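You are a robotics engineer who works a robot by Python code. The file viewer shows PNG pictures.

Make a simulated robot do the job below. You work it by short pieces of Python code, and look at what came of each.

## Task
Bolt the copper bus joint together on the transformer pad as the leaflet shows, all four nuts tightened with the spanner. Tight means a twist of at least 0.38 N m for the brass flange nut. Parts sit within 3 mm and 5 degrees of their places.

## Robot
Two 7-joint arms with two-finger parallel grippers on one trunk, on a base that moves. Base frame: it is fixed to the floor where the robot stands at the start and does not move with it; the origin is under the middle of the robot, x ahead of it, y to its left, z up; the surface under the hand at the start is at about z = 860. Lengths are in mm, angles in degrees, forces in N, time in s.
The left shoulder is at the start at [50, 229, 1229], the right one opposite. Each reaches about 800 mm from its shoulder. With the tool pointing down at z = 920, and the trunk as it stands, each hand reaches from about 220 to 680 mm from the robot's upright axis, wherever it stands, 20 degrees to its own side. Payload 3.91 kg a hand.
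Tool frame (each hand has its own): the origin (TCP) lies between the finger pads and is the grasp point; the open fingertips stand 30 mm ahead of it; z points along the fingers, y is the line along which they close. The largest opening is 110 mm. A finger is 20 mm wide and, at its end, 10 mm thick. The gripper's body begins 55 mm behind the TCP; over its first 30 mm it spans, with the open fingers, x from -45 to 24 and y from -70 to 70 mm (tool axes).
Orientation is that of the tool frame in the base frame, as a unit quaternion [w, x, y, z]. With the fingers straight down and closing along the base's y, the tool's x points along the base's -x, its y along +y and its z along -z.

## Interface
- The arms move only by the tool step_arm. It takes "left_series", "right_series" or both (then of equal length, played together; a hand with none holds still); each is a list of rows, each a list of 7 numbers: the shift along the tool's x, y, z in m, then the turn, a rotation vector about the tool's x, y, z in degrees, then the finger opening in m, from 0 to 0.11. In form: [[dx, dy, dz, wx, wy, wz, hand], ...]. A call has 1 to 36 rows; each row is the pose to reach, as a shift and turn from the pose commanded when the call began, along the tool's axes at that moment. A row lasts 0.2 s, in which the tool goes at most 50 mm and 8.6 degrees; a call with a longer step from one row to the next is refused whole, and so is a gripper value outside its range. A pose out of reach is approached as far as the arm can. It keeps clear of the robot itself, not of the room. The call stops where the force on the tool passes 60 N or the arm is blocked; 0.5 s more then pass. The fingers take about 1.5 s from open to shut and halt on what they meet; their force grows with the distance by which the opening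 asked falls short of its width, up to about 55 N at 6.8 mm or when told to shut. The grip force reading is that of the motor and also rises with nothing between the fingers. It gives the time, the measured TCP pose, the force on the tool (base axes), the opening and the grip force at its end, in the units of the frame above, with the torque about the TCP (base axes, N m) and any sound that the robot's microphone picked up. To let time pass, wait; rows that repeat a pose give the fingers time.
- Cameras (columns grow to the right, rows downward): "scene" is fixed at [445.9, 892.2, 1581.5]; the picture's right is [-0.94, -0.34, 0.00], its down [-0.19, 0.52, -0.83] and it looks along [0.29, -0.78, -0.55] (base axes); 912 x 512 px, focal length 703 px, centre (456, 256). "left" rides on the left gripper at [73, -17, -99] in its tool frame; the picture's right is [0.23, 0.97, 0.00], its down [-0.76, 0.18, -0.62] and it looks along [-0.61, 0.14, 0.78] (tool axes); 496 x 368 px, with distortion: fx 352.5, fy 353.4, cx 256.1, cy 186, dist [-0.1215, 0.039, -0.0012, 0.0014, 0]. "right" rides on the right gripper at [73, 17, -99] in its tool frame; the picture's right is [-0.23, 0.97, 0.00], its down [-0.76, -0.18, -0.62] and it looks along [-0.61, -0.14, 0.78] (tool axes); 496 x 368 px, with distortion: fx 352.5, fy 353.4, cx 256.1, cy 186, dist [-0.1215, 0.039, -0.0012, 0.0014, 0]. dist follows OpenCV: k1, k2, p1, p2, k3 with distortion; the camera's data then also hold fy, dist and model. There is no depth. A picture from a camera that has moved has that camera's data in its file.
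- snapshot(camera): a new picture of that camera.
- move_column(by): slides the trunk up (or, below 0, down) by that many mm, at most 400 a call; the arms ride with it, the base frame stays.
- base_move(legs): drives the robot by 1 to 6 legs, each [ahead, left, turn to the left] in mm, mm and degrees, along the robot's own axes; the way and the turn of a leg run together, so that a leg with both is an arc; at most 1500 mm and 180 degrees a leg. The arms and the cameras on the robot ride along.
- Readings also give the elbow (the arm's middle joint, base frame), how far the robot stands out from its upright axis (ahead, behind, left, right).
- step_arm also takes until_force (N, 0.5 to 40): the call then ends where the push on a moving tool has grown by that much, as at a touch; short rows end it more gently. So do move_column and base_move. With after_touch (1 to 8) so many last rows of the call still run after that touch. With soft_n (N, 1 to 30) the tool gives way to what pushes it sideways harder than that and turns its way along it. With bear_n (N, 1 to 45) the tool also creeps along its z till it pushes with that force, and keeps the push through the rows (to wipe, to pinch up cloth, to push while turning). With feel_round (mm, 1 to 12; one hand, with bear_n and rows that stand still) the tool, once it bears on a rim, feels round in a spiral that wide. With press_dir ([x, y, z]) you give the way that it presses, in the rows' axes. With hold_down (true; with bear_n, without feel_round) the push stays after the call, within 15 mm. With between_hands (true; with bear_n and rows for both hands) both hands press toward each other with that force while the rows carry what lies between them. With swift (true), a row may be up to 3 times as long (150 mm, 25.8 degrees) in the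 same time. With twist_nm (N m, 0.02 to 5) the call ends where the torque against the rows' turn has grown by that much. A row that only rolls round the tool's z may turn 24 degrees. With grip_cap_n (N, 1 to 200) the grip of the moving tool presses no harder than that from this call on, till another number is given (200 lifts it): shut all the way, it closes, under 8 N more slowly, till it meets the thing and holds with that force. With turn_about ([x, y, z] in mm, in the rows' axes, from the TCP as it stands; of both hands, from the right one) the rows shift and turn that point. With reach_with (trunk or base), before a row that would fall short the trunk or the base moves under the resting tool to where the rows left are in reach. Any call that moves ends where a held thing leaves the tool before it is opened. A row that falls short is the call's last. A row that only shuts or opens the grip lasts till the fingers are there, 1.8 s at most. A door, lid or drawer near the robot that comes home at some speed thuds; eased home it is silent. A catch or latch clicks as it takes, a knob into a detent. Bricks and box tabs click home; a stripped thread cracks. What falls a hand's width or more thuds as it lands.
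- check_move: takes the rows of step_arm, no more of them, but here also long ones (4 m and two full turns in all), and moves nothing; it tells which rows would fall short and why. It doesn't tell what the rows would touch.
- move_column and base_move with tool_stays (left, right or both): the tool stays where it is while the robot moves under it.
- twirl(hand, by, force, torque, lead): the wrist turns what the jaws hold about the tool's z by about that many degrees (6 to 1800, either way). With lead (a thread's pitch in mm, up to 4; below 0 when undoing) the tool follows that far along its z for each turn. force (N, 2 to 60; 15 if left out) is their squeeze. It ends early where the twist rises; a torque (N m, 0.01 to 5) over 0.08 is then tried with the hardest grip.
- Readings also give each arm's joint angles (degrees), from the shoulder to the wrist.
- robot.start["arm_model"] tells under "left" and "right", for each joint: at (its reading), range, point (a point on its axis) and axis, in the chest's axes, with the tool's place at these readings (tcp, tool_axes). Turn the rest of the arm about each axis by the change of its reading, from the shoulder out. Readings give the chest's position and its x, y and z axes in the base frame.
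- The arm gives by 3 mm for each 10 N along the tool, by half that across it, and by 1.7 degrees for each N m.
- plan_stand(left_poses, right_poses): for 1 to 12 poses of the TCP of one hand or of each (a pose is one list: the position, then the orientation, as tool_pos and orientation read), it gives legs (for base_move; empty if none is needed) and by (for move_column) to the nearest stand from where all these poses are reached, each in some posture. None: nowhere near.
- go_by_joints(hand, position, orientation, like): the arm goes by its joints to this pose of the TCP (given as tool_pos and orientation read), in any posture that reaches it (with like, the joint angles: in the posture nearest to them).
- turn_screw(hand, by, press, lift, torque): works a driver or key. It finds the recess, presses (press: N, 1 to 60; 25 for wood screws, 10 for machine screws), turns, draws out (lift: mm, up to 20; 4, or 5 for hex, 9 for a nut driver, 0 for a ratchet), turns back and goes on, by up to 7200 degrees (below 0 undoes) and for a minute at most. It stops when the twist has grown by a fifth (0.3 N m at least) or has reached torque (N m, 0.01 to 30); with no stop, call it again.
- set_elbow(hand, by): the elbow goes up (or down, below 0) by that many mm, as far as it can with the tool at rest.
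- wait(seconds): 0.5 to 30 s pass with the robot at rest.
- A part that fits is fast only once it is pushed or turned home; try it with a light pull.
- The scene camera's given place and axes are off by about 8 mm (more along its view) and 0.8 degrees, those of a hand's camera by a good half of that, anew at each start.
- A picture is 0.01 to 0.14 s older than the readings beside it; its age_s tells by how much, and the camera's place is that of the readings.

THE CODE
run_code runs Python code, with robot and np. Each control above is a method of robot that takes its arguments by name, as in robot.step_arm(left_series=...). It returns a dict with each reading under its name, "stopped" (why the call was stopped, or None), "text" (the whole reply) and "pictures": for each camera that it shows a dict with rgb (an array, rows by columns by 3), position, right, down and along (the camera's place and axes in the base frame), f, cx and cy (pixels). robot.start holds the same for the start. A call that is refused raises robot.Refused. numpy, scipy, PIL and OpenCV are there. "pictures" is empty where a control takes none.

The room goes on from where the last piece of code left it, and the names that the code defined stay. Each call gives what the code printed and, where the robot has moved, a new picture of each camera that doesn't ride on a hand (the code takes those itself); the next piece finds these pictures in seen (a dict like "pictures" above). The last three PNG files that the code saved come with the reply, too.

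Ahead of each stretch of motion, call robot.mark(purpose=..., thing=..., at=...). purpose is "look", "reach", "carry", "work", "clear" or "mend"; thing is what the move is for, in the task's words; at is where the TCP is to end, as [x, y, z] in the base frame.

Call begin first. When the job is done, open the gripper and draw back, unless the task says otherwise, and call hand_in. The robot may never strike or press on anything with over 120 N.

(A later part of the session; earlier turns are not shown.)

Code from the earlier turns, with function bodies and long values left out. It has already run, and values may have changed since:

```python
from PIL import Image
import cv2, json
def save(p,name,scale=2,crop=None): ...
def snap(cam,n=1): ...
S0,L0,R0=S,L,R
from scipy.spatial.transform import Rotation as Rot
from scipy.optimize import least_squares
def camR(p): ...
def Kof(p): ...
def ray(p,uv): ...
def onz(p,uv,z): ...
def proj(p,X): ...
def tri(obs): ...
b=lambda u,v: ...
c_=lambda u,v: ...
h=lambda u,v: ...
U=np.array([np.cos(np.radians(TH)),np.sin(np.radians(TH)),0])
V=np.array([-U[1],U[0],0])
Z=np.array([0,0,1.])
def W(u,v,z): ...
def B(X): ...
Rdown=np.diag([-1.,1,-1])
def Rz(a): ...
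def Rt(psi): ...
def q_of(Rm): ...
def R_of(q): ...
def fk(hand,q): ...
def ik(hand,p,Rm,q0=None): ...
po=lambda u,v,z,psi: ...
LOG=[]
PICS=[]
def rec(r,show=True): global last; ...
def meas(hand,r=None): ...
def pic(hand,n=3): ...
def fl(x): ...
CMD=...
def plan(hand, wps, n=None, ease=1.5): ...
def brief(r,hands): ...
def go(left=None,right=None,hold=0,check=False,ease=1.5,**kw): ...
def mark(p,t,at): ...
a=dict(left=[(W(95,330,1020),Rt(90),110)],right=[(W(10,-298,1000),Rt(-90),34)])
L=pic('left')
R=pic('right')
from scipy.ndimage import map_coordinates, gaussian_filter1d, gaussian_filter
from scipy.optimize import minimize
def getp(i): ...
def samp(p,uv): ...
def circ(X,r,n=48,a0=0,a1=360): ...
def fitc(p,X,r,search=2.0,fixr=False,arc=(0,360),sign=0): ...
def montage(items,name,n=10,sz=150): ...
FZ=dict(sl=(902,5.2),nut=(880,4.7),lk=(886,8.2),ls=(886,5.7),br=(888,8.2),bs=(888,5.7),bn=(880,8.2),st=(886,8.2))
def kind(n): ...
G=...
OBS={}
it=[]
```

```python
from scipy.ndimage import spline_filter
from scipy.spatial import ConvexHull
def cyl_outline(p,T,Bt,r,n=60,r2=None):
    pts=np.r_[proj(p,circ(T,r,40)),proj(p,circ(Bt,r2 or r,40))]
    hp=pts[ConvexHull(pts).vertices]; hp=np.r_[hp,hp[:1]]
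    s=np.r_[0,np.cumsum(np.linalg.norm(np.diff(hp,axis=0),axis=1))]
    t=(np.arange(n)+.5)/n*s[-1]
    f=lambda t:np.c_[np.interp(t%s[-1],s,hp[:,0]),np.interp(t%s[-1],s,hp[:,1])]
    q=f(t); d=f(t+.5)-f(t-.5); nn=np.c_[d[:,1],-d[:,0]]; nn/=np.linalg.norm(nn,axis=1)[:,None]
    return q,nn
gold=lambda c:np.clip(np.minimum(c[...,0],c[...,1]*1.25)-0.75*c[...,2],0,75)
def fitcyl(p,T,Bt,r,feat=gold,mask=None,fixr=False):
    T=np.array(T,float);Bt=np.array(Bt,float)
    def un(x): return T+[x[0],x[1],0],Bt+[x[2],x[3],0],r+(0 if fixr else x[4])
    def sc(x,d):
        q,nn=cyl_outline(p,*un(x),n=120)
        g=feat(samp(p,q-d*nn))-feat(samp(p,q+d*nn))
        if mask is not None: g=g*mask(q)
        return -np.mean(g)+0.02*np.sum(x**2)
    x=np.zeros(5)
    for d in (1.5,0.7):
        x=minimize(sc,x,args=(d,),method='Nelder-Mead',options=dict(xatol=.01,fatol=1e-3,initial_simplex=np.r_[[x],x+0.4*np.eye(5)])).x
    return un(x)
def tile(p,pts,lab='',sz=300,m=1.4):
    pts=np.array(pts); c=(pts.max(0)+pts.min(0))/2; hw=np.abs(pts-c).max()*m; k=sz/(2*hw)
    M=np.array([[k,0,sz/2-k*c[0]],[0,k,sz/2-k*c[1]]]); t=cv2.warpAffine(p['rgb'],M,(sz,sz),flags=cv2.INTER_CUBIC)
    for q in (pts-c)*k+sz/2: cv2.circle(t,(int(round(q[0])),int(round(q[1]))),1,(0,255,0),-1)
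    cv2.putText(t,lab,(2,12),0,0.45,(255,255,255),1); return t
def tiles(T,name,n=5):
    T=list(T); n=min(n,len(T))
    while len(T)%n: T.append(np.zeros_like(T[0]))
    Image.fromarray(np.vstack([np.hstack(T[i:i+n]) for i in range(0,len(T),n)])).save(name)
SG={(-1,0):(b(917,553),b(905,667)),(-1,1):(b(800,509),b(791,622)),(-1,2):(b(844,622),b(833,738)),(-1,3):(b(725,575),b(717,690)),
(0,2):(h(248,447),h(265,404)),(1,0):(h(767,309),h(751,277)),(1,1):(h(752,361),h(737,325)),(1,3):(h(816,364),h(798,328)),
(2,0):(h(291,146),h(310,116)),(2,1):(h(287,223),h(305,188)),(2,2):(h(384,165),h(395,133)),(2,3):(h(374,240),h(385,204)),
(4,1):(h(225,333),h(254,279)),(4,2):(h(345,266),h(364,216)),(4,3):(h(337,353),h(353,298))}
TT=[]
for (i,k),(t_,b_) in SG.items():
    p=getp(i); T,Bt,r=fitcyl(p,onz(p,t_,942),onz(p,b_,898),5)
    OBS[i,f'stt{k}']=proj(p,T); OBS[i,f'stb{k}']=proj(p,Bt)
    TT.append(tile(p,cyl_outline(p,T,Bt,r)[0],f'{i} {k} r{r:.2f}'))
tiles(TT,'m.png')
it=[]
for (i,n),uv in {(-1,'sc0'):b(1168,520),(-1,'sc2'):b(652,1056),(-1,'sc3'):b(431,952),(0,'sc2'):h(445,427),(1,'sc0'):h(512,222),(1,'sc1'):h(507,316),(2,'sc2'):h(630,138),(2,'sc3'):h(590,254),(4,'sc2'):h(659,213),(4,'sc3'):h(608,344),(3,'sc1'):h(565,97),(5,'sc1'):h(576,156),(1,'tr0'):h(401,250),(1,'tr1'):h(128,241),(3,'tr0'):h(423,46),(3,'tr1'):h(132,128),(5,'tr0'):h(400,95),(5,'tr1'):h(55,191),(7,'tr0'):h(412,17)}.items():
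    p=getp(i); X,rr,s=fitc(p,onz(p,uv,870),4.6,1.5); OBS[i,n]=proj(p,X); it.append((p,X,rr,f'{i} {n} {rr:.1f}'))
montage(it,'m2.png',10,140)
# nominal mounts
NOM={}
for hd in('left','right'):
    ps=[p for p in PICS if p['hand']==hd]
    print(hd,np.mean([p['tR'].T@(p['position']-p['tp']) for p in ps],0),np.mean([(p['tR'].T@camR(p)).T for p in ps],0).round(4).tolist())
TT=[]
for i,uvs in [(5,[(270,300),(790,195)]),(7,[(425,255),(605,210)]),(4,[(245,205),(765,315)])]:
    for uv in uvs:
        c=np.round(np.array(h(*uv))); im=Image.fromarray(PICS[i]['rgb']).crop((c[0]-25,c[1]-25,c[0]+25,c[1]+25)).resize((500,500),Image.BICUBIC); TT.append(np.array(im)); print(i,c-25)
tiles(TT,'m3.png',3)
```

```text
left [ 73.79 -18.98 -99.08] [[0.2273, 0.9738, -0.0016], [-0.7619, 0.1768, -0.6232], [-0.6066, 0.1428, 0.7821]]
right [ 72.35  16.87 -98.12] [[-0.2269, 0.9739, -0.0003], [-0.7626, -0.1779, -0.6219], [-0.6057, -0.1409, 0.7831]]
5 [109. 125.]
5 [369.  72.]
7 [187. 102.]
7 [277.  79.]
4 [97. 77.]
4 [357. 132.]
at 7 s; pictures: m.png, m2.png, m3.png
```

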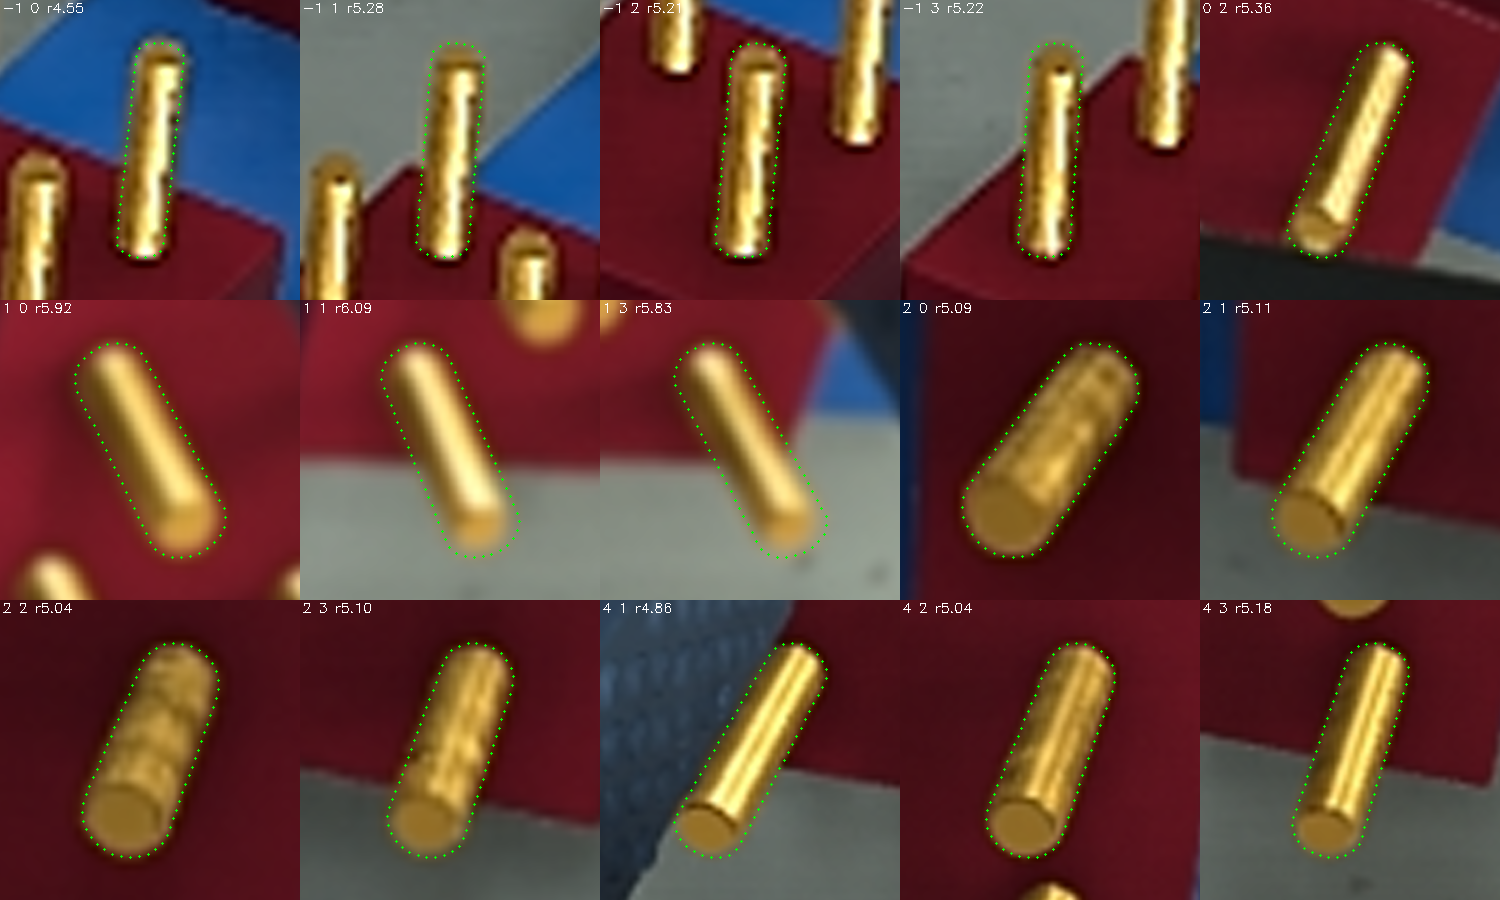

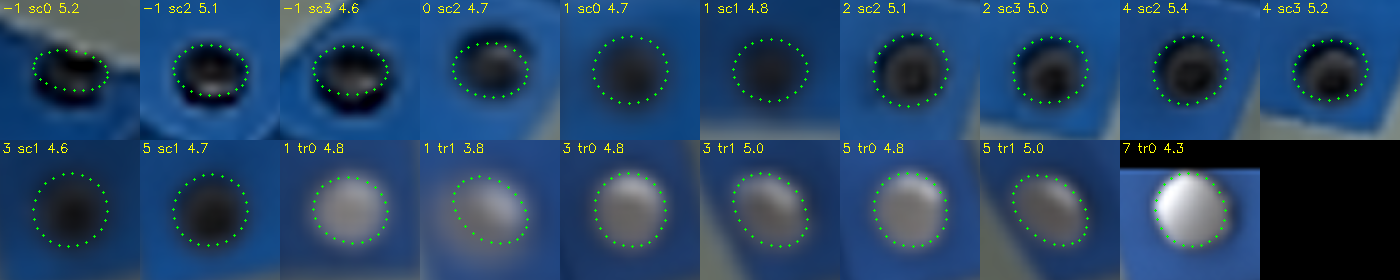

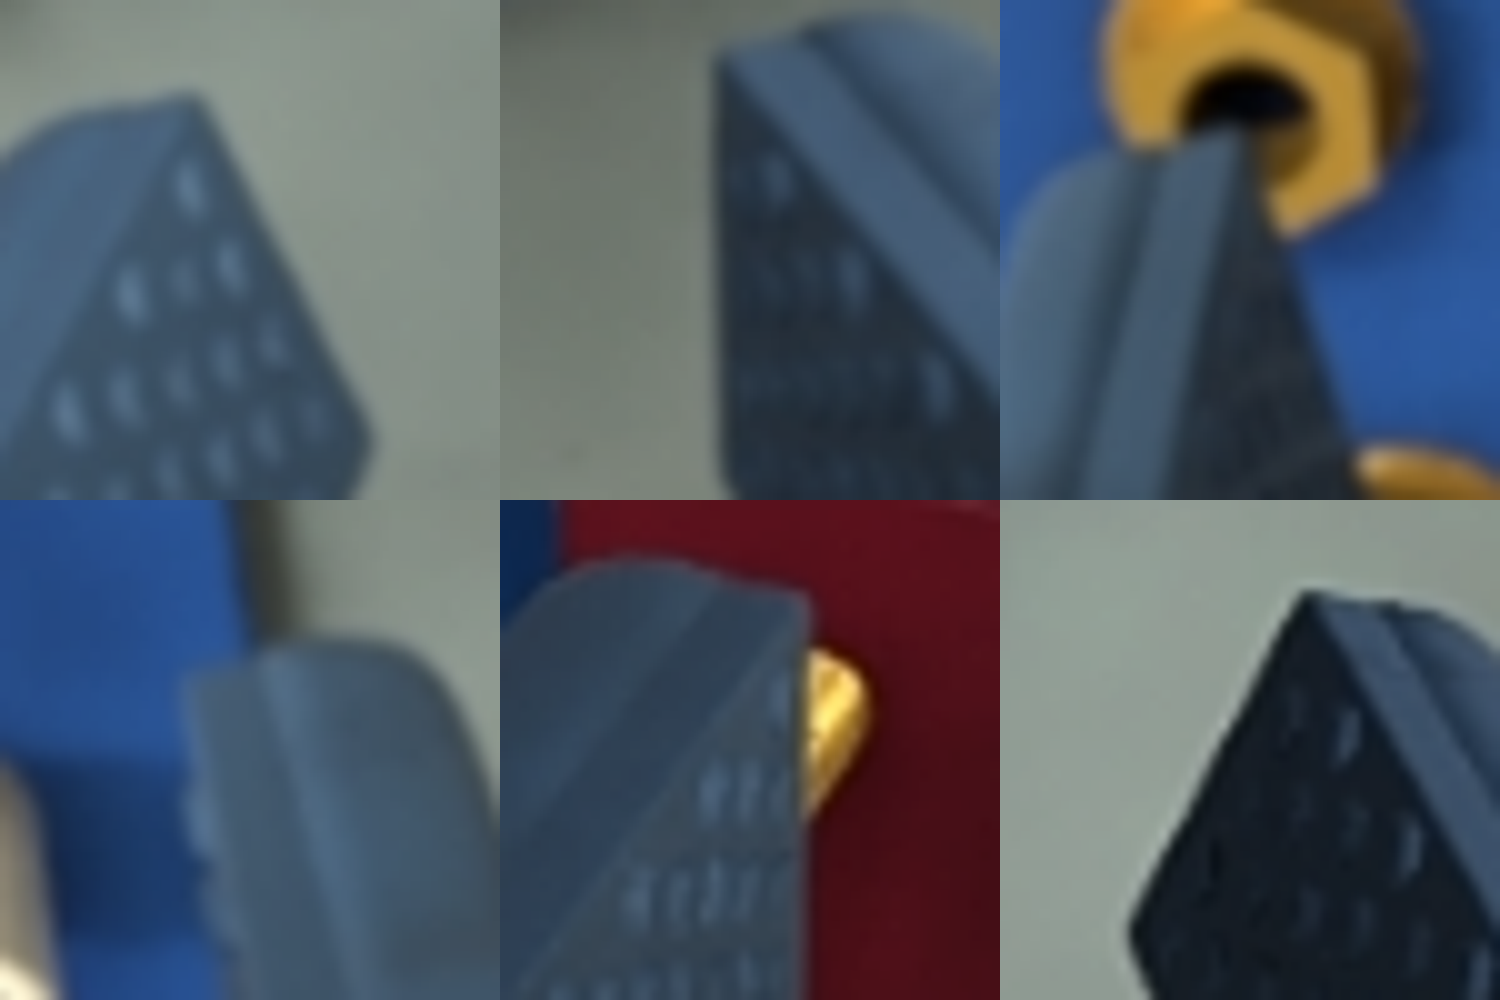

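```python
def orth(M): u,s,vt=np.linalg.svd(M); return u@vt
NOM={'left':(np.array([73.,-17,-99]),orth(np.array([[0.2271,0.9739,0],[-0.7622,0.1775,-0.6226],[-0.6062,0.1416,0.7826]]).T)),
     'right':(np.array([73.,17,-99]),orth(np.array([[-0.2271,0.9739,0],[-0.7622,-0.1775,-0.6226],[-0.6062,-0.1416,0.7826]]).T))}
FOBS=[('right',110,1,-1,(128.5,133.3)),('right',110,-1,-1,(146.5,168.5)),('right',110,1,1,(389.7,76.7)),('right',110,-1,1,(390.5,119.3)),('right',33.9,1,-1,(211.3,113.7)),('right',33.9,1,1,(294.5,96.5)),
('left',110,1,-1,(127.7,85.9)),('left',110,-1,-1,(127,126.2)),('left',110,1,1,(387.1,140.3)),('left',110,-1,1,(369.2,175.0))]
INTR={k:PICS[0][k] for k in('f','fy','cx','cy','dist')}
def mkcam(base,pos,Rm):
    d=dict(base); d.update(position=pos,right=Rm[:,0],down=Rm[:,1],along=Rm[:,2]); return d
def rv(x): return Rot.from_rotvec(np.radians(x)).as_matrix()
def lg(Rm): return np.degrees(Rot.from_matrix(Rm).as_rotvec())
def prior_pose(p):
    t,Rn=NOM[p['hand']]; R2=camR(p)@Rn.T; Rm=orth(R2+p['tR']); p2=p['position']-Rm@t
    return (p2+p['tp'])/2,Rm
FZ.update(stt=(942,5),stb=(898,5),sc=(870,5),tr=(867,4.6))
OBS.pop((1,'tr1'),None)
SIG=dict(sc=0.7,tr=0.5,stt=0.5,stb=0.5)
XYN={'stt':'stud','stb':'stud'}
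def xyname(n): k=kind(n); return XYN.get(k,k)+n[len(k):]
PT={}; POSE={}; MT={}
def BA(verbose=True):
    global SC,FP
    ids=sorted({i for i,n in OBS if i>=0}); names=sorted({n for i,n in OBS})
    xy=sorted({xyname(n) for n in names}); ks=sorted({kind(n) for n in names})
    xy0={}
    for (i,n),uv in OBS.items(): xy0[xyname(n)]=PT[n][:2] if n in PT else onz(getp(i),uv,FZ[kind(n)][0])[:2]
    pp={i:prior_pose(PICS[i]) for i in ids}
    by={i:[n for j,n in OBS if j==i] for i in ids+[-1]}
    uvs={i:np.array([OBS[i,n] for n in by[i]]) for i in by}; sg={i:np.array([SIG.get(kind(n),0.25) for n in by[i]])[:,None] for i in by}
    o1=21; o2=o1+6*len(ids); o3=o2+2*len(xy)
    def un(x):
        mt={hd:(NOM[hd][0]+x[6*k:6*k+3],rv(x[6*k+3:6*k+6])@NOM[hd][1]) for k,hd in enumerate(('left','right'))}
        sc=mkcam(S0,S0['position']+x[12:15],rv(x[15:18])@camR(S0))
        po={i:(pp[i][0]+x[o1+6*k:o1+6*k+3],rv(x[o1+6*k+3:o1+6*k+6])@pp[i][1]) for k,i in enumerate(ids)}
        pt={}
        for n in names:
            k=xy.index(xyname(n)); pt[n]=np.r_[xy0[xyname(n)]+x[o2+2*k:o2+2*k+2],FZ[kind(n)][0]+x[o3+ks.index(kind(n))]]
        return mt,sc,po,pt
    def res(x,rep=False):
        mt,sc,po,pt=un(x); out=[]
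        for i in by:
            if i<0: c=sc
            else: t,Rm=mt[PICS[i]['hand']]; c=mkcam(INTR,po[i][0]+po[i][1]@t,po[i][1]@Rm)
            e=proj(c,np.array([pt[n] for n in by[i]]))-uvs[i]; out.append((e/sg[i]).ravel())
            if rep: print(i,'rms %.2f'%np.sqrt((e**2).mean()),[(n,a.round(1).tolist()) for n,a in zip(by[i],e) if np.abs(a).max()>0.9], x[o1+6*ids.index(i):o1+6*ids.index(i)+6] if i>=0 else '')
        fe=np.array([proj(mkcam(INTR,*mt[hd]),[sx*(10+x[18]),sy*(w/2+x[19]),30+x[20]])-uv for hd,w,sx,sy,uv in FOBS])
        if rep: print('fingers',fe.ravel())
        out.append(fe.ravel()/0.6)
        out.append(x[:21]/np.array([3,3,3,.3,.3,.3]*2+[7,7,7,.5,.5,.5]+[1,.7,.7]))
        out.append(x[o1:o2]/np.tile([.6,.6,.6,.08,.08,.08],len(ids))); out.append(x[o3:]/20)
        return np.concatenate(out)
    s=least_squares(res,np.zeros(o3+len(ks)),loss='soft_l1',f_scale=2.0,max_nfev=25)
    mt,SC,po,pt=un(s.x); MT.update(mt); POSE.update(po); PT.update(pt); FP=s.x[18:21]
    if verbose:
        res(s.x,True); sd=np.sqrt(np.diag(np.linalg.inv(s.jac.T@s.jac)))
        print('L',s.x[:6],sd[:6]);print('R',s.x[6:12],sd[6:12]);print('S',s.x[12:18],'fing',s.x[18:21])
BA()
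for n in PT: print(n,B(PT[n]))
```

```text
0 rms 0.31 [] [-0.12  0.23 -0.14  0.04  0.01  0.01]
1 rms 0.12 [] [ 0.45 -0.37 -0.23  0.   -0.02 -0.03]
2 rms 0.12 [] [-0.    0.4   0.16  0.02 -0.02 -0.  ]
3 rms 0.08 [] [-0.83  0.05  0.13 -0.02  0.05 -0.04]
4 rms 0.17 [] [-0.19 -0.52 -0.28 -0.04  0.02 -0.02]
5 rms 0.06 [] [ 0.17  0.41  0.1   0.04 -0.    0.04]
6 rms 0.02 [] [-0.05  0.17  0.33  0.01  0.01  0.  ]
7 rms 0.05 [] [ 0.43 -0.34 -0.02 -0.03 -0.01  0.01]
-1 rms 0.15 [] 
fingers [-0.01  0.23 -0.23 -0.14  0.07 -0.06 -0.17 -0.16  0.23  0.6  -0.09 -0.32  0.07 -0.4  -0.12  1.03 -0.01  0.03 -0.07 -0.44]
L [-0.06 -1.83 -1.58 -0.21  0.07 -0.11] [0.43 0.35 0.82 0.1  0.11 0.08]
R [-2.4  -1.21 -2.67 -0.1  -0.02  0.15] [0.4  0.31 0.83 0.09 0.09 0.09]
S [ 6.21 -8.5  -8.05  0.05  0.52 -0.24] fing [-0.45  0.4   0.15]
bn0 [ 67.72 308.59 882.44]
bn1 [109.83 308.56 882.44]
bn2 [ 67.89 354.62 882.44]
bn3 [110.02 354.51 882.44]
br0 [145.47 -52.03 887.7 ]
br1 [187.39 -52.44 887.7 ]
br2 [145.81  -6.38 887.7 ]
br3 [187.91  -6.45 887.7 ]
bs0 [146.13  62.74 887.69]
bs1 [188.35  62.82 887.69]
lk0 [ 144.6  -202.04  886.02]
lk1 [ 186.52 -202.31  886.02]
lk2 [ 144.6  -155.96  886.02]
lk3 [ 186.45 -156.11  886.02]
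ls0 [ 143.52 -333.79  886.34]
ls1 [ 185.51 -334.1   886.34]
nut0 [ -40.02 -298.68  877.46]
nut1 [ -30.47 -332.29  877.46]
nut2 [ -32.   -377.43  877.46]
nut3 [ -40.8  -436.31  877.46]
sc0 [ -43.63 -187.49  870.48]
sc1 [  34.15 -187.58  870.48]
sc2 [-41.43 155.25 870.48]
sc3 [ 36.23 154.84 870.48]
sl0 [   9.67 -298.9   899.94]
sl1 [   9.4  -344.74  899.94]
sl2 [   9.16 -390.5   899.94]
sl3 [   8.73 -436.36  899.94]
st0 [-72.53 309.01 889.46]
st1 [-30.5  308.9  889.46]
st2 [-72.34 355.14 889.46]
st3 [-30.3  355.03 889.46]
stb0 [-24.67 -20.96 898.79]
stb1 [ 17.42 -21.15 898.79]
stb2 [-24.42  24.77 898.79]
stb3 [ 17.55  24.66 898.79]
stt0 [-24.67 -20.96 943.29]
stt1 [ 17.42 -21.15 943.29]
stt2 [-24.42  24.77 943.29]
stt3 [ 17.55  24.66 943.29]
tr0 [ -15.17 -265.66  866.21]
tr1 [ -16.35 -468.56  866.21]
at 7 s; pictures: none, as the robot has not moved
```

```python
def cal(p,pose=None):
    if p.get('hand','scene')=='scene': return mkcam(p,SC['position'],camR(SC))
    tp,tR=pose or POSE.get(p['id']) or prior_pose(p); t,Rm=MT[p['hand']]
    return mkcam(p,tp+tR@t,tR@Rm)
white=lambda c:np.clip(c[...,0],0,150)
c=cal(PICS[7])
for k in range(3):
    X=PT[f'sl{k}']; T,Bt,r=fitcyl(c,X,X-[0,0,31],7.2,white); uv=proj(c,Bt); v=ray(c,uv); tt=((X-c['position'])[:2]@v[:2])/(v[:2]@v[:2])
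    print(B(T),r,B(c['position']+tt*v))
for i in (6,7): print(POSE[i][0]-PICS[i]['cp'],lg(POSE[i][1]@PICS[i]['cR'].T))
CMD['right'][0]=POSE[7][0].copy(); CMD['left'][0]=POSE[6][0].copy()
g=PT['sl0']+[0,0,16]
mark('reach','first sleeve',g)
go(right=[(g+[0,0,25],None,30),(g,None,30,20)])
R=pic('right'); save(R,'r.png',3,(120,0,400,260))
```

```text
[   9.58 -298.89  899.94] 7.6431033638352055 [   9.65 -298.89  868.99]
[   9.26 -344.8   899.94] 7.681231729584968 [   9.42 -344.74  869.03]
[   9.06 -390.72  899.94] 7.737446937181899 [   9.13 -390.5   868.94]
[ 1.2  -1.41 -0.93] [ 0.01  0.24 -0.  ]
[ 0.45 -0.69  0.67] [ 0.02  0.19 -0.  ]
t8.3 right B[  11.41 -298.89  916.1 ] d[ 1.68 -0.46  0.16] dR[ 0.11  0.23 -0.05] F[0.2, -0.2, 0.4] T[-0.01, -0.03, -0.02] w29.7 g0.0 q[94.3, 55.5, -99.8, 109.6, -89.6, 83.5, -36.4] chest1130.2
   >> None {"right joints allow a turn about the tool's z of": [200.0, -130.0]}
at 8 s; pictures: scene, r.png
```

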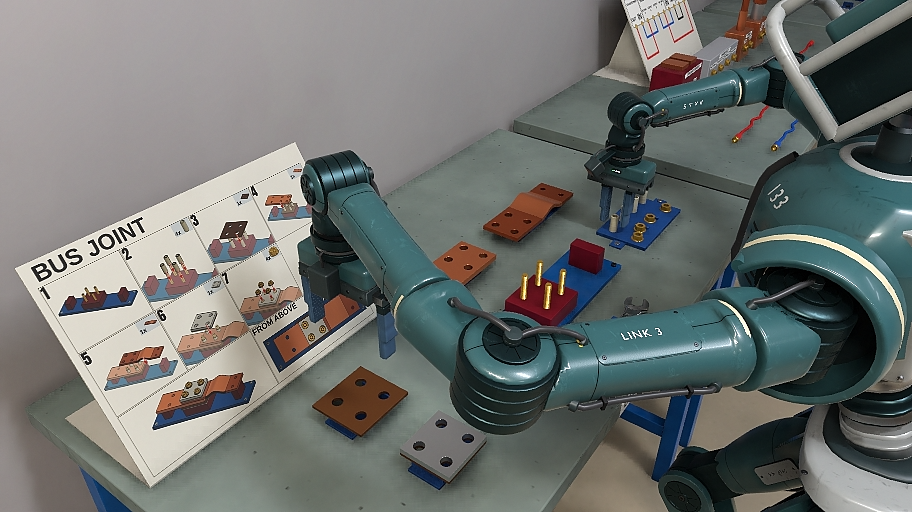

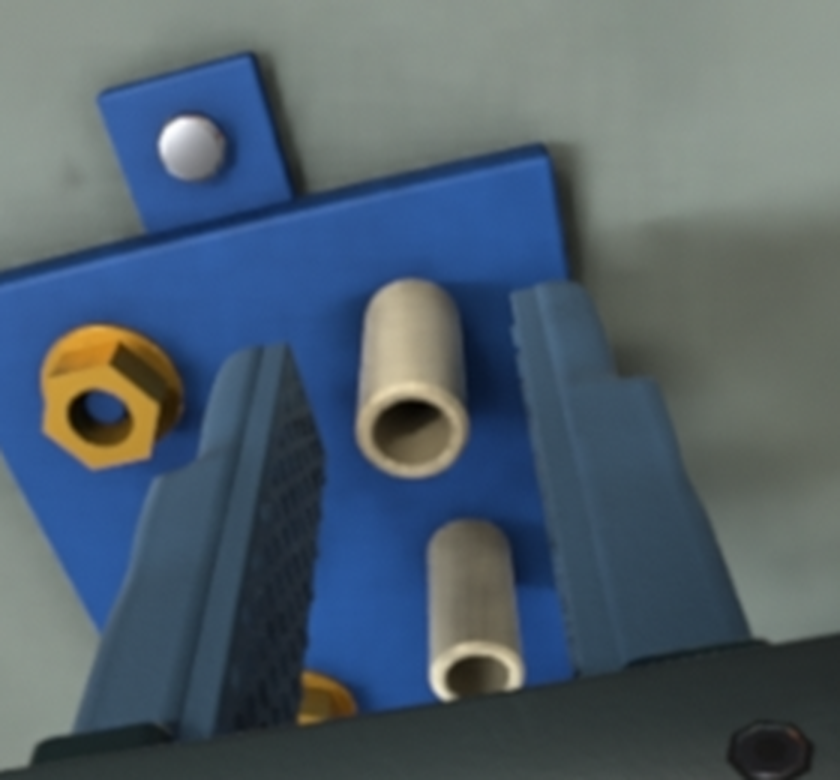

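```python
FZ.update(sl=(900,5.0),nut=(877.5,4.9),lk=(886,7.8),br=(887.7,7.8),bn=(882.4,7.9),st=(889.5,7.7),ls=(886,5.3),bs=(887.7,5.3))
def auto(p,names,search=2.0,show='m.png'):
    c=cal(p); TT=[]
    for n in names:
        if n.startswith('stud'):
            k=n[4:]; T,Bt,r=fitcyl(c,PT['stt'+k],PT['stb'+k],5.1)
            OBS[p['id'],'stt'+k]=proj(c,T); OBS[p['id'],'stb'+k]=proj(c,Bt); TT.append(tile(c,cyl_outline(c,T,Bt,r)[0],f'{n} {r:.2f}',220))
        else:
            X,rr,s=fitc(c,PT[n],FZ[kind(n)][1],search,sign=1 if kind(n) in('sl','nut','st') else 0)
            OBS[p['id'],n]=proj(c,X); TT.append(tile(c,proj(c,circ(X,rr,30)),f'{n} {rr:.2f}',220,1.9))
    if show: tiles(TT,show,7)
def locate(p,setcmd=True):
    i=p['id']; ns=[n for j,n in OBS if j==i]; p0,R0_=prior_pose(p); t,Rm=MT[p['hand']]
    def res(x):
        tp,tR=p0+x[:3],rv(x[3:])@R0_; c=mkcam(INTR,tp+tR@t,tR@Rm)
        return np.r_[np.concatenate([(proj(c,PT[n])-OBS[i,n])/SIG.get(kind(n),0.25) for n in ns]),x[:3]/.6,x[3:]/.08]
    s=least_squares(res,np.zeros(6),loss='soft_l1',f_scale=2); POSE[i]=(p0+s.x[:3],rv(s.x[3:])@R0_)
    print('located',B(POSE[i][0]),'vs cmd',B(POSE[i][0])-B(p['cp']),lg(POSE[i][1]@p['cR'].T),'res',s.fun.round(1))
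    if setcmd: CMD[p['hand']][0]=POSE[i][0].copy()
def intool(p,X): tp,tR=POSE.get(p['id']) or prior_pose(p); return (np.array(X)-tp)@tR
auto(R,['sl0','nut0','tr0']); locate(R)
print(intool(R,PT['sl0']))
c=cal(R); X=PT['sl0']; T,Bt,r=fitcyl(c,X,X-[0,0,30],7.2,lambda c:np.clip(c[...,0],0,90)); uv=proj(c,Bt); v=ray(c,uv); tt=((X-c['position'])[:2]@v[:2])/(v[:2]@v[:2]); print(B(T),r,B(c['position']+tt*v))
```

```text
located [  10.17 -298.68  915.93] vs cmd [ 0.51  0.22 -0.01] [0.05 0.3  0.03] res [ 0.1  0.3  0.2 -0.1 -1.3 -0.4 -1.2  0.5  0.8  0.2  0.1  0.1]
[-0.21 -0.42 15.99]
[   9.64 -298.75  899.94] 7.489426757660999 [   9.51 -298.86  867.98]
at 8 s; pictures: m.png
```

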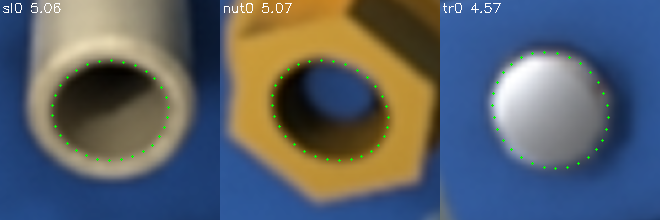

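```python
def grip(hand,w,n=1,**kw):
    r=rec(robot.step_arm(**{hand+'_series':[[0,0,0,0,0,0,w/1000]]*n},**kw),False); CMD[hand][2]=w; brief(r,[hand]); return r
def brief(r,hands):
    for hd in hands:
        p,Rm=meas(hd,r)
        print(f"t{r['t']} {hd} B{B(p)} d{B(p)-B(CMD[hd][0])} dR{lg(Rm@CMD[hd][1].T)} F{r[hd+'_force']} T{r[hd+'_ft_torque']} w{r[hd+'_width']} g{r[hd+'_finger_force']} q{np.round(r[hd+'_joint angles']).astype(int).tolist()} ch{r['chest position'][2]}")
    ex={k:v for k,v in r.items() if k not in robot.start and 'joints allow' not in k}
    if r['stopped'] or ex: print('   >>',r['stopped'],ex)
r=grip('right',0,grip_cap_n=25)
assert 9<r['right_width']<17
tg=PT['stt1']+[0,0,47.5+9]
mark('carry','first sleeve',tg)
p=CMD['right'][0]
go(right=[(p+[0,0,55],None,0,30),(W(14,-170,1008),None,0),(tg+[0,0,8],None,0),(tg,None,0,15)])
R=pic('right'); save(R,'r.png',3,(120,0,400,260))
```

```text
t9.5 right B[  11.34 -299.01  916.  ] d[ 1.17 -0.33  0.07] dR[ 0.11  0.23 -0.05] F[-0.2, -0.3, 0.3] T[0.01, -0.01, -0.04] w13.8 g21.4 q[94, 56, -100, 110, -90, 83, -36] ch1130.2
   >> None {'left_mean force': [0.13, -0.17, -0.13], 'right_mean force': [-0.13, 0.01, 0.12]}
t12.8 right B[  14.93  -22.28 1002.5 ] d[-2.49 -1.13  2.71] dR[ 0.16 -0.02 -0.14] F[-0.7, 0.3, 0.3] T[-0.01, 0.02, 0.0] w13.8 g21.2 q[102, 9, -94, 87, -78, 89, -13] ch1130.3
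at 13 s; pictures: scene, r.png
```

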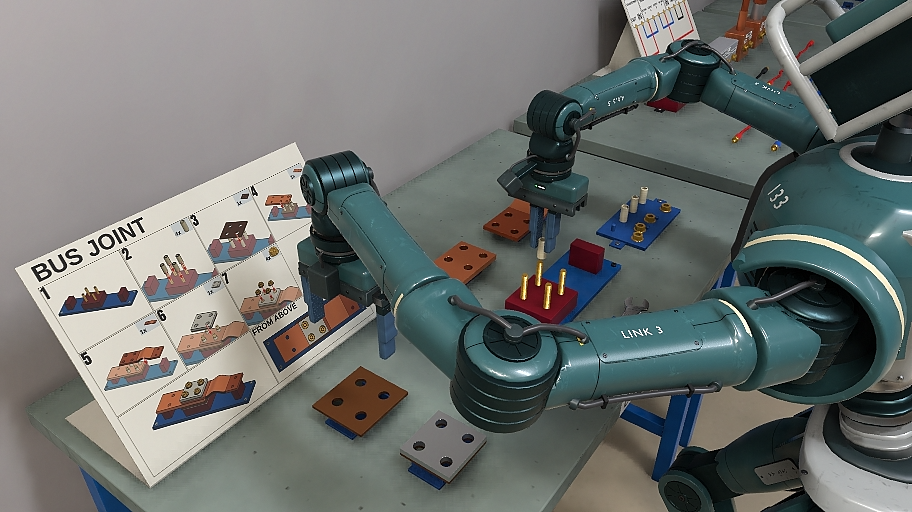

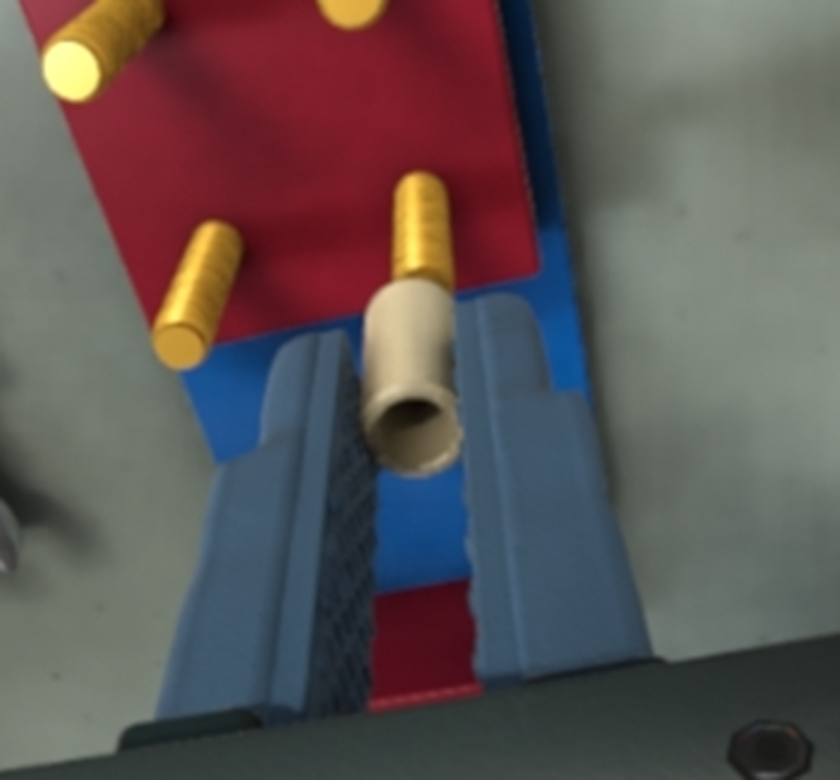

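```python
def autostud(p,spec,show='m.png',zb=None):
    # spec: {k:'tb'|'t'|'b'}
    c=cal(p); TT=[]
    for k,m in spec.items():
        T0,B0=PT[f'stt{k}'],PT[f'stb{k}']; a,b_=proj(c,T0),proj(c,B0)
        def mask(q):
            s=(q-a)@(b_-a)/np.sum((b_-a)**2); ok=(q[:,1]>2)&(q[:,0]>2)&(q[:,0]<493)
            if m=='t': ok&=s<0.6
            if m=='b': ok&=s>0.35
            return ok
        T,Bt,r=fitcyl(c,T0,B0,5.2,mask=mask)
        if 't' in m: OBS[p['id'],f'stt{k}']=proj(c,T)
        if 'b' in m: OBS[p['id'],f'stb{k}']=proj(c,Bt)
        q=cyl_outline(c,T,Bt,r)[0]; TT.append(tile(c,q[mask(q)],f'{k} {r:.2f}',300))
    return TT
def toolcam(p):
    # camera in a tool-fixed frame with z up: (x,-y,-z) of the tool
    F=np.diag([1.,-1,-1]); t,Rm=MT[p['hand']]; return mkcam(p,F@t,F@Rm)
def heldsleeve(p,zt=16.0):
    c=toolcam(p); X,rr,s=fitc(c,[0,0,-zt],5.05,1.5,sign=1)
    return X*[1,-1,-1],tile(c,np.r_[proj(c,circ(X,rr,24)),cyl_outline(c,X,X-[0,0,32],7.3)[0]],f'{rr:.2f}',300)
TT=autostud(R,{0:'tb',1:'b',2:'t'})
BA(); locate(R)
X,t=heldsleeve(R); tiles(TT+[t],'m.png')
print('sleeve',X,'stud',intool(R,PT['stt1']),intool(R,PT['stb1']),'pick',intool(PICS[8],PT['sl0']))
for n in PT:
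    if n[:3] in('stt','stb','sl0','sl1','sl2','sl3','nut'): print(n,B(PT[n]))
```

```text
0 rms 0.35 [] [-0.12  0.23 -0.17  0.04  0.02  0.01]
1 rms 0.14 [] [ 0.34 -0.39 -0.11 -0.   -0.02 -0.03]
2 rms 0.12 [] [-0.1   0.49  0.04  0.02 -0.02 -0.  ]
3 rms 0.08 [] [-0.74 -0.01  0.1  -0.03  0.05 -0.04]
4 rms 0.19 [] [-0.25 -0.46 -0.36 -0.03  0.03 -0.02]
5 rms 0.06 [] [ 0.23  0.38  0.02  0.03 -0.01  0.03]
6 rms 0.02 [] [-0.17  0.25  0.4   0.01  0.02  0.  ]
7 rms 0.09 [] [ 0.56 -0.41 -0.32 -0.03 -0.    0.  ]
8 rms 0.10 [] [-0.52  0.3   0.19  0.01  0.01  0.  ]
9 rms 0.36 [] [ 0.76 -0.34  0.26  0.   -0.04  0.01]
-1 rms 0.15 [] 
fingers [-0.    0.17 -0.25 -0.19  0.01 -0.01 -0.24 -0.13  0.22  0.57 -0.04 -0.32  0.02 -0.38 -0.17  1.05 -0.01  0.05 -0.08 -0.42]
L [-0.03 -1.89 -1.58 -0.23  0.07 -0.12] [0.41 0.35 0.8  0.1  0.11 0.08]
R [-2.38 -1.3  -2.81 -0.12  0.    0.11] [0.38 0.29 0.81 0.08 0.09 0.08]
S [ 5.69 -8.9  -7.83  0.08  0.52 -0.21] fing [-0.44  0.43  0.16]
located [  15.34  -21.66 1001.1 ] vs cmd [-2.07 -0.52  1.32] [ 0.11 -0.02 -0.09] res [-0.4  1.3  0.8 -0.8  0.7 -0.6 -0.3  0.1  1.3 -0.6  0.4  0.1 -0.5  0.2]
sleeve [-0.23 -0.21 16.  ] stud [ 0.54  1.73 57.88] [  0.45   1.74 102.05] pick [-0.29 -0.46 16.13]
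nut0 [ -39.92 -298.74  876.99]
nut1 [ -30.34 -332.4   876.99]
nut2 [ -31.85 -377.59  876.99]
nut3 [ -40.62 -436.53  876.99]
sl0 [   9.84 -298.94  899.49]
sl1 [   9.58 -344.84  899.49]
sl2 [   9.36 -390.65  899.49]
sl3 [   8.96 -436.56  899.49]
stb0 [-24.9  -20.64 899.05]
stb1 [ 17.06 -21.02 899.05]
stb2 [-24.53  24.9  899.05]
stb3 [ 17.35  24.81 899.05]
stt0 [-24.9  -20.64 943.23]
stt1 [ 17.06 -21.02 943.23]
stt2 [-24.53  24.9  943.23]
stt3 [ 17.35  24.81 943.23]
at 13 s; pictures: m.png
```

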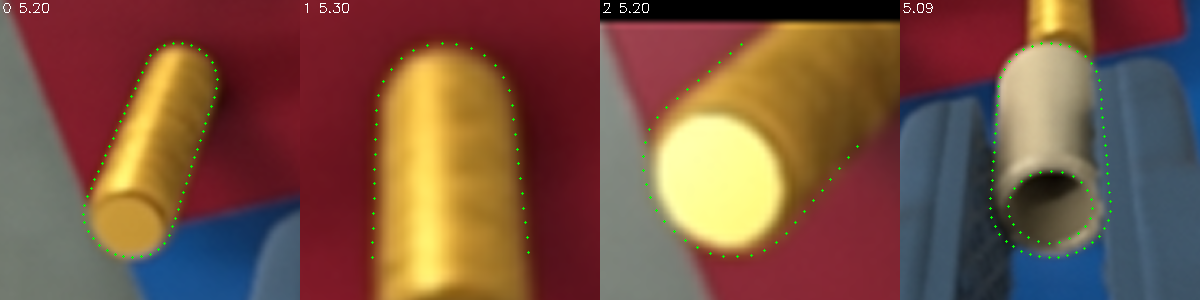

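```python
def put_sleeve(p,k,X,Lb=48.0):
    tp,tR=POSE[p['id']]; bot=tp+tR@np.array([X[0],X[1],Lb])
    top=CMD['right'][0]+PT[f'stt{k}']-bot; end=top-[0,0,PT[f'stt{k}'][2]-PT[f'stb{k}'][2]]
    mark('carry','sleeve onto its stud',end)
    return go(right=[(top+[0,0,3],None,0,5),(top-[0,0,4],None,0,2),(end+[0,0,3],None,0,5),(end,None,0,2)],ease=1,until_force=7)
r=put_sleeve(R,1,X)
R=pic('right'); save(R,'r.png',3,(120,0,400,260))
```

```text
t16.0 right B[ 17.74 -20.44 947.4 ] d[0.45 0.44 0.35] dR[ 0.    0.   -0.05] F[-0.7, 0.3, 4.7] T[-0.02, 0.02, 0.0] w13.8 g22.4 q[97, 8, -98, 87, -82, 84, -12] ch1130.4
at 16 s; pictures: scene, r.png
```

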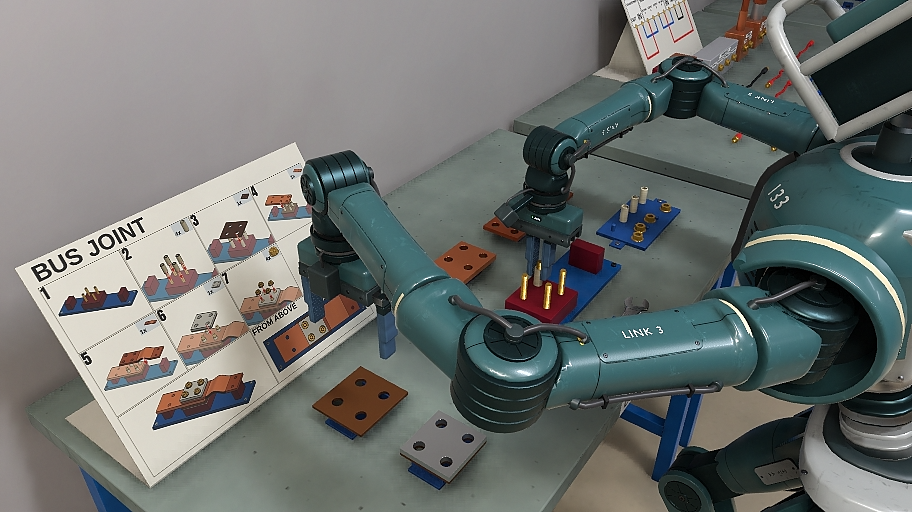

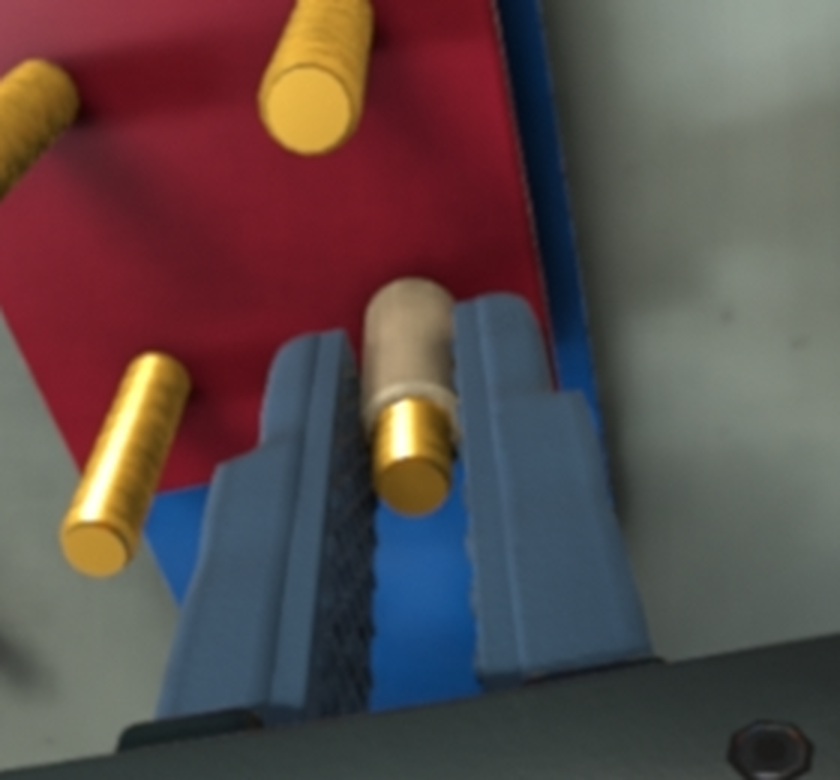

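```python
TT=autostud(R,{0:'tb',1:'t',2:'b',3:'t'}); OBS.pop((R['id'],'stt1'))
FOBS+= []
BA(False); locate(R,False); tiles(TT,'m2.png')
for k in range(4): print(B(PT[f'stt{k}']))
DPT=-2.07*U-0.52*V+1.32*Z   # what the hand gains on the way from tray to pad
def to_sleeve(k):
    p=CMD['right'][0].copy()
    mark('clear','sleeve',p+[0,0,50]); grip('right',26)
    g=PT[f'sl{k}']+[0,0,16]+DPT
    mark('reach','next sleeve',g)
    go(right=[(p+[0,0,52],None,26,35),(g+[0,0,70]+25*V,None,26),(g+[0,0,28],None,26),(g,None,26,20)])
    CMD['right'][0]-=DPT
    R=pic('right'); save(R,'r.png',3,(120,0,400,260)); return R
R=to_sleeve(1)
auto(R,['sl1','nut0','nut1']); locate(R); print(intool(R,PT['sl1']))
```

```text
located [ 17.54 -20.68 947.15] vs cmd [0.26 0.2  0.1 ] [ 0.01 -0.08 -0.06] res [-0.2  0.1 -0.  -0.3  0.6 -0.3 -0.3  0.4 -0.3 -0.3 -0.1 -0.  -0.3 -0.1]
[-24.79 -20.59 943.15]
[ 17.15 -20.92 943.15]
[-24.55  24.96 943.15]
[ 17.57  24.99 943.15]
t17.0 right B[ 17.74 -20.44 947.4 ] d[0.45 0.44 0.35] dR[ 0.09  0.07 -0.05] F[0.1, -0.5, 0.0] T[0.01, 0.03, -0.02] w25.7 g0.1 q[97, 8, -98, 87, -82, 84, -12] ch1130.2
   >> None {'left_mean force': [0.21, 0.27, 0.08], 'right_mean force': [-0.14, -0.31, 0.11]}
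t19.9 right B[   6.99 -345.34  915.4 ] d[-0.57 -0.1  -1.43] dR[ 0.09  0.07 -0.05] F[-0.6, 0.6, 0.7] T[-0.02, -0.01, -0.02] w25.7 g0.0 q[95, 62, -101, 109, -90, 83, -44] ch1129.8
located [   8.28 -344.86  915.07] vs cmd [-1.35 -0.14 -0.44] [ 0.01  0.02 -0.01] res [-0.9 -0.2 -0.2 -0.4  1.3  0.8 -0.7 -0.6 -0.5 -0.2 -0.1  0.1]
[ 0.13  1.36 15.56]
at 20 s; pictures: scene, m2.png, r.png, m.png
```

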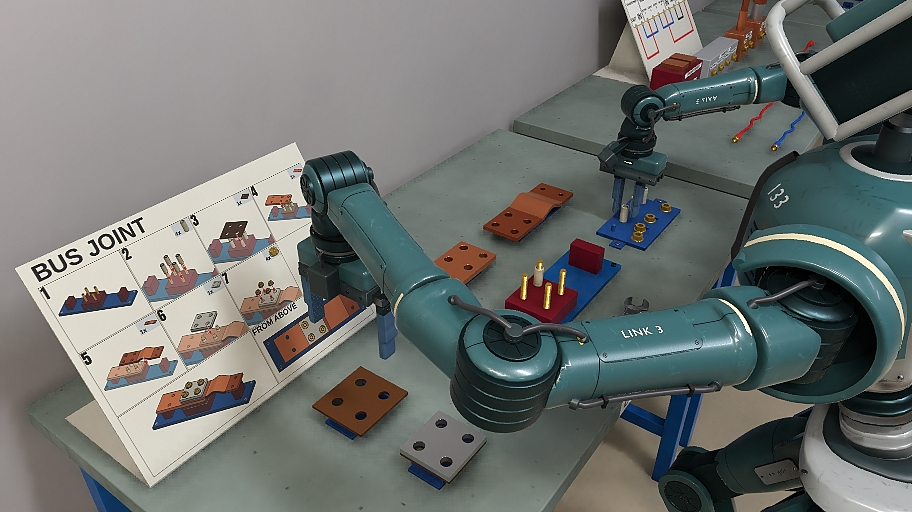

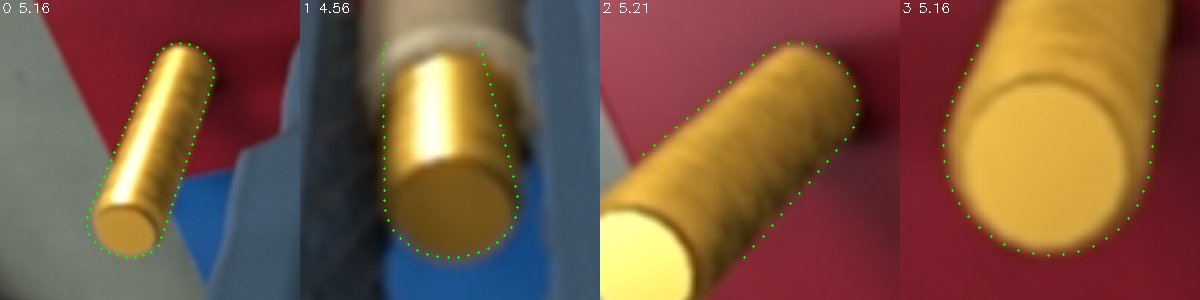

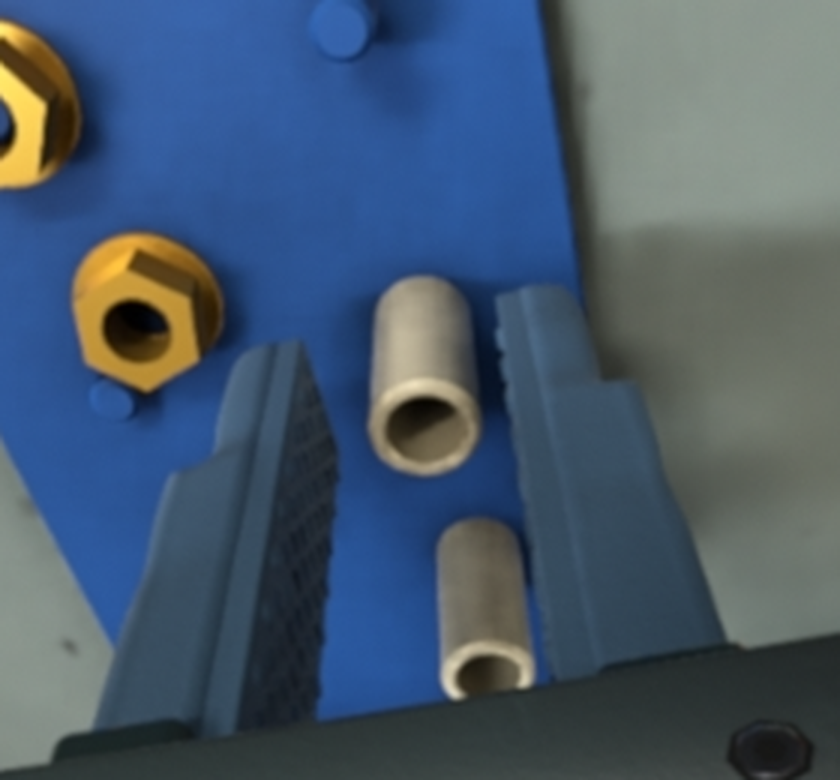

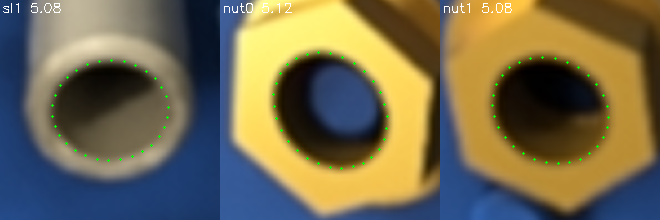

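```python
def grip_at(hand,pos,w=0,Rm=None,**kw):
    p0,R0_,w0=CMD[hand]; d=(pos-p0)@R0_/1000; a=np.zeros(3) if Rm is None else lg(R0_.T@Rm)
    rows=[fl(d)+fl(a)+[w/1000]]*2
    r=rec(robot.step_arm(**{hand+'_series':rows},**kw),False); CMD[hand]=[np.array(pos,float),R0_ if Rm is None else Rm,w]; brief(r,[hand]); return r
DPT=-1.2*U-0.4*V+1.2*Z
def carry_sleeve(k,s):
    r=grip_at('right',PT[f'sl{k}']+[0,0,16])
    if r['right_finger_force']<10: r=grip('right',0)
    assert 9<r['right_width']<17
    tg=PT[f'stt{s}']+[0,0,48+9]-DPT
    mark('carry','sleeve',tg); p=CMD['right'][0]
    go(right=[(p+[0,0,45],None,0,30),(W(B(tg)[0]*.6+4,-170,1008),None,0),(tg+[0,0,8],None,0),(tg,None,0,15)])
    CMD['right'][0]+=DPT
    R=pic('right'); save(R,'r.png',3,(120,0,400,260)); return R
R=carry_sleeve(1,0)
TT=autostud(R,{0:'b'}); locate(R); X,t=heldsleeve(R); tiles(TT+[t],'m.png')
print('sleeve',X,'stud',intool(R,PT['stt0']))
```

```text
t20.8 right B[   9.23 -345.54  913.7 ] d[-0.4  -0.82 -1.81] dR[ 0.09  0.07 -0.05] F[0.3, -0.5, 0.1] T[0.01, 0.0, -0.03] w13.8 g16.8 q[95, 62, -101, 109, -90, 83, -44] ch1129.8
t23.5 right B[ -23.14  -19.95 1001.6 ] d[0.45 0.24 2.65] dR[ 0.09  0.07 -0.05] F[0.7, -0.3, 0.6] T[-0.04, -0.01, -0.01] w13.6 g21.5 q[103, 10, -94, 95, -77, 88, -6] ch1129.2
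located [ -22.95  -19.07 1000.28] vs cmd [1.85 1.52 0.14] [ 0.02  0.02 -0.01] res [ 0.2 -0.4  0.8  0.5 -0.3  0.1 -0.2 -0. ]
sleeve [-0.24 -0.22 16.  ] stud [-1.53 -1.82 57.14]
at 23 s; pictures: scene, r.png, m.png
```

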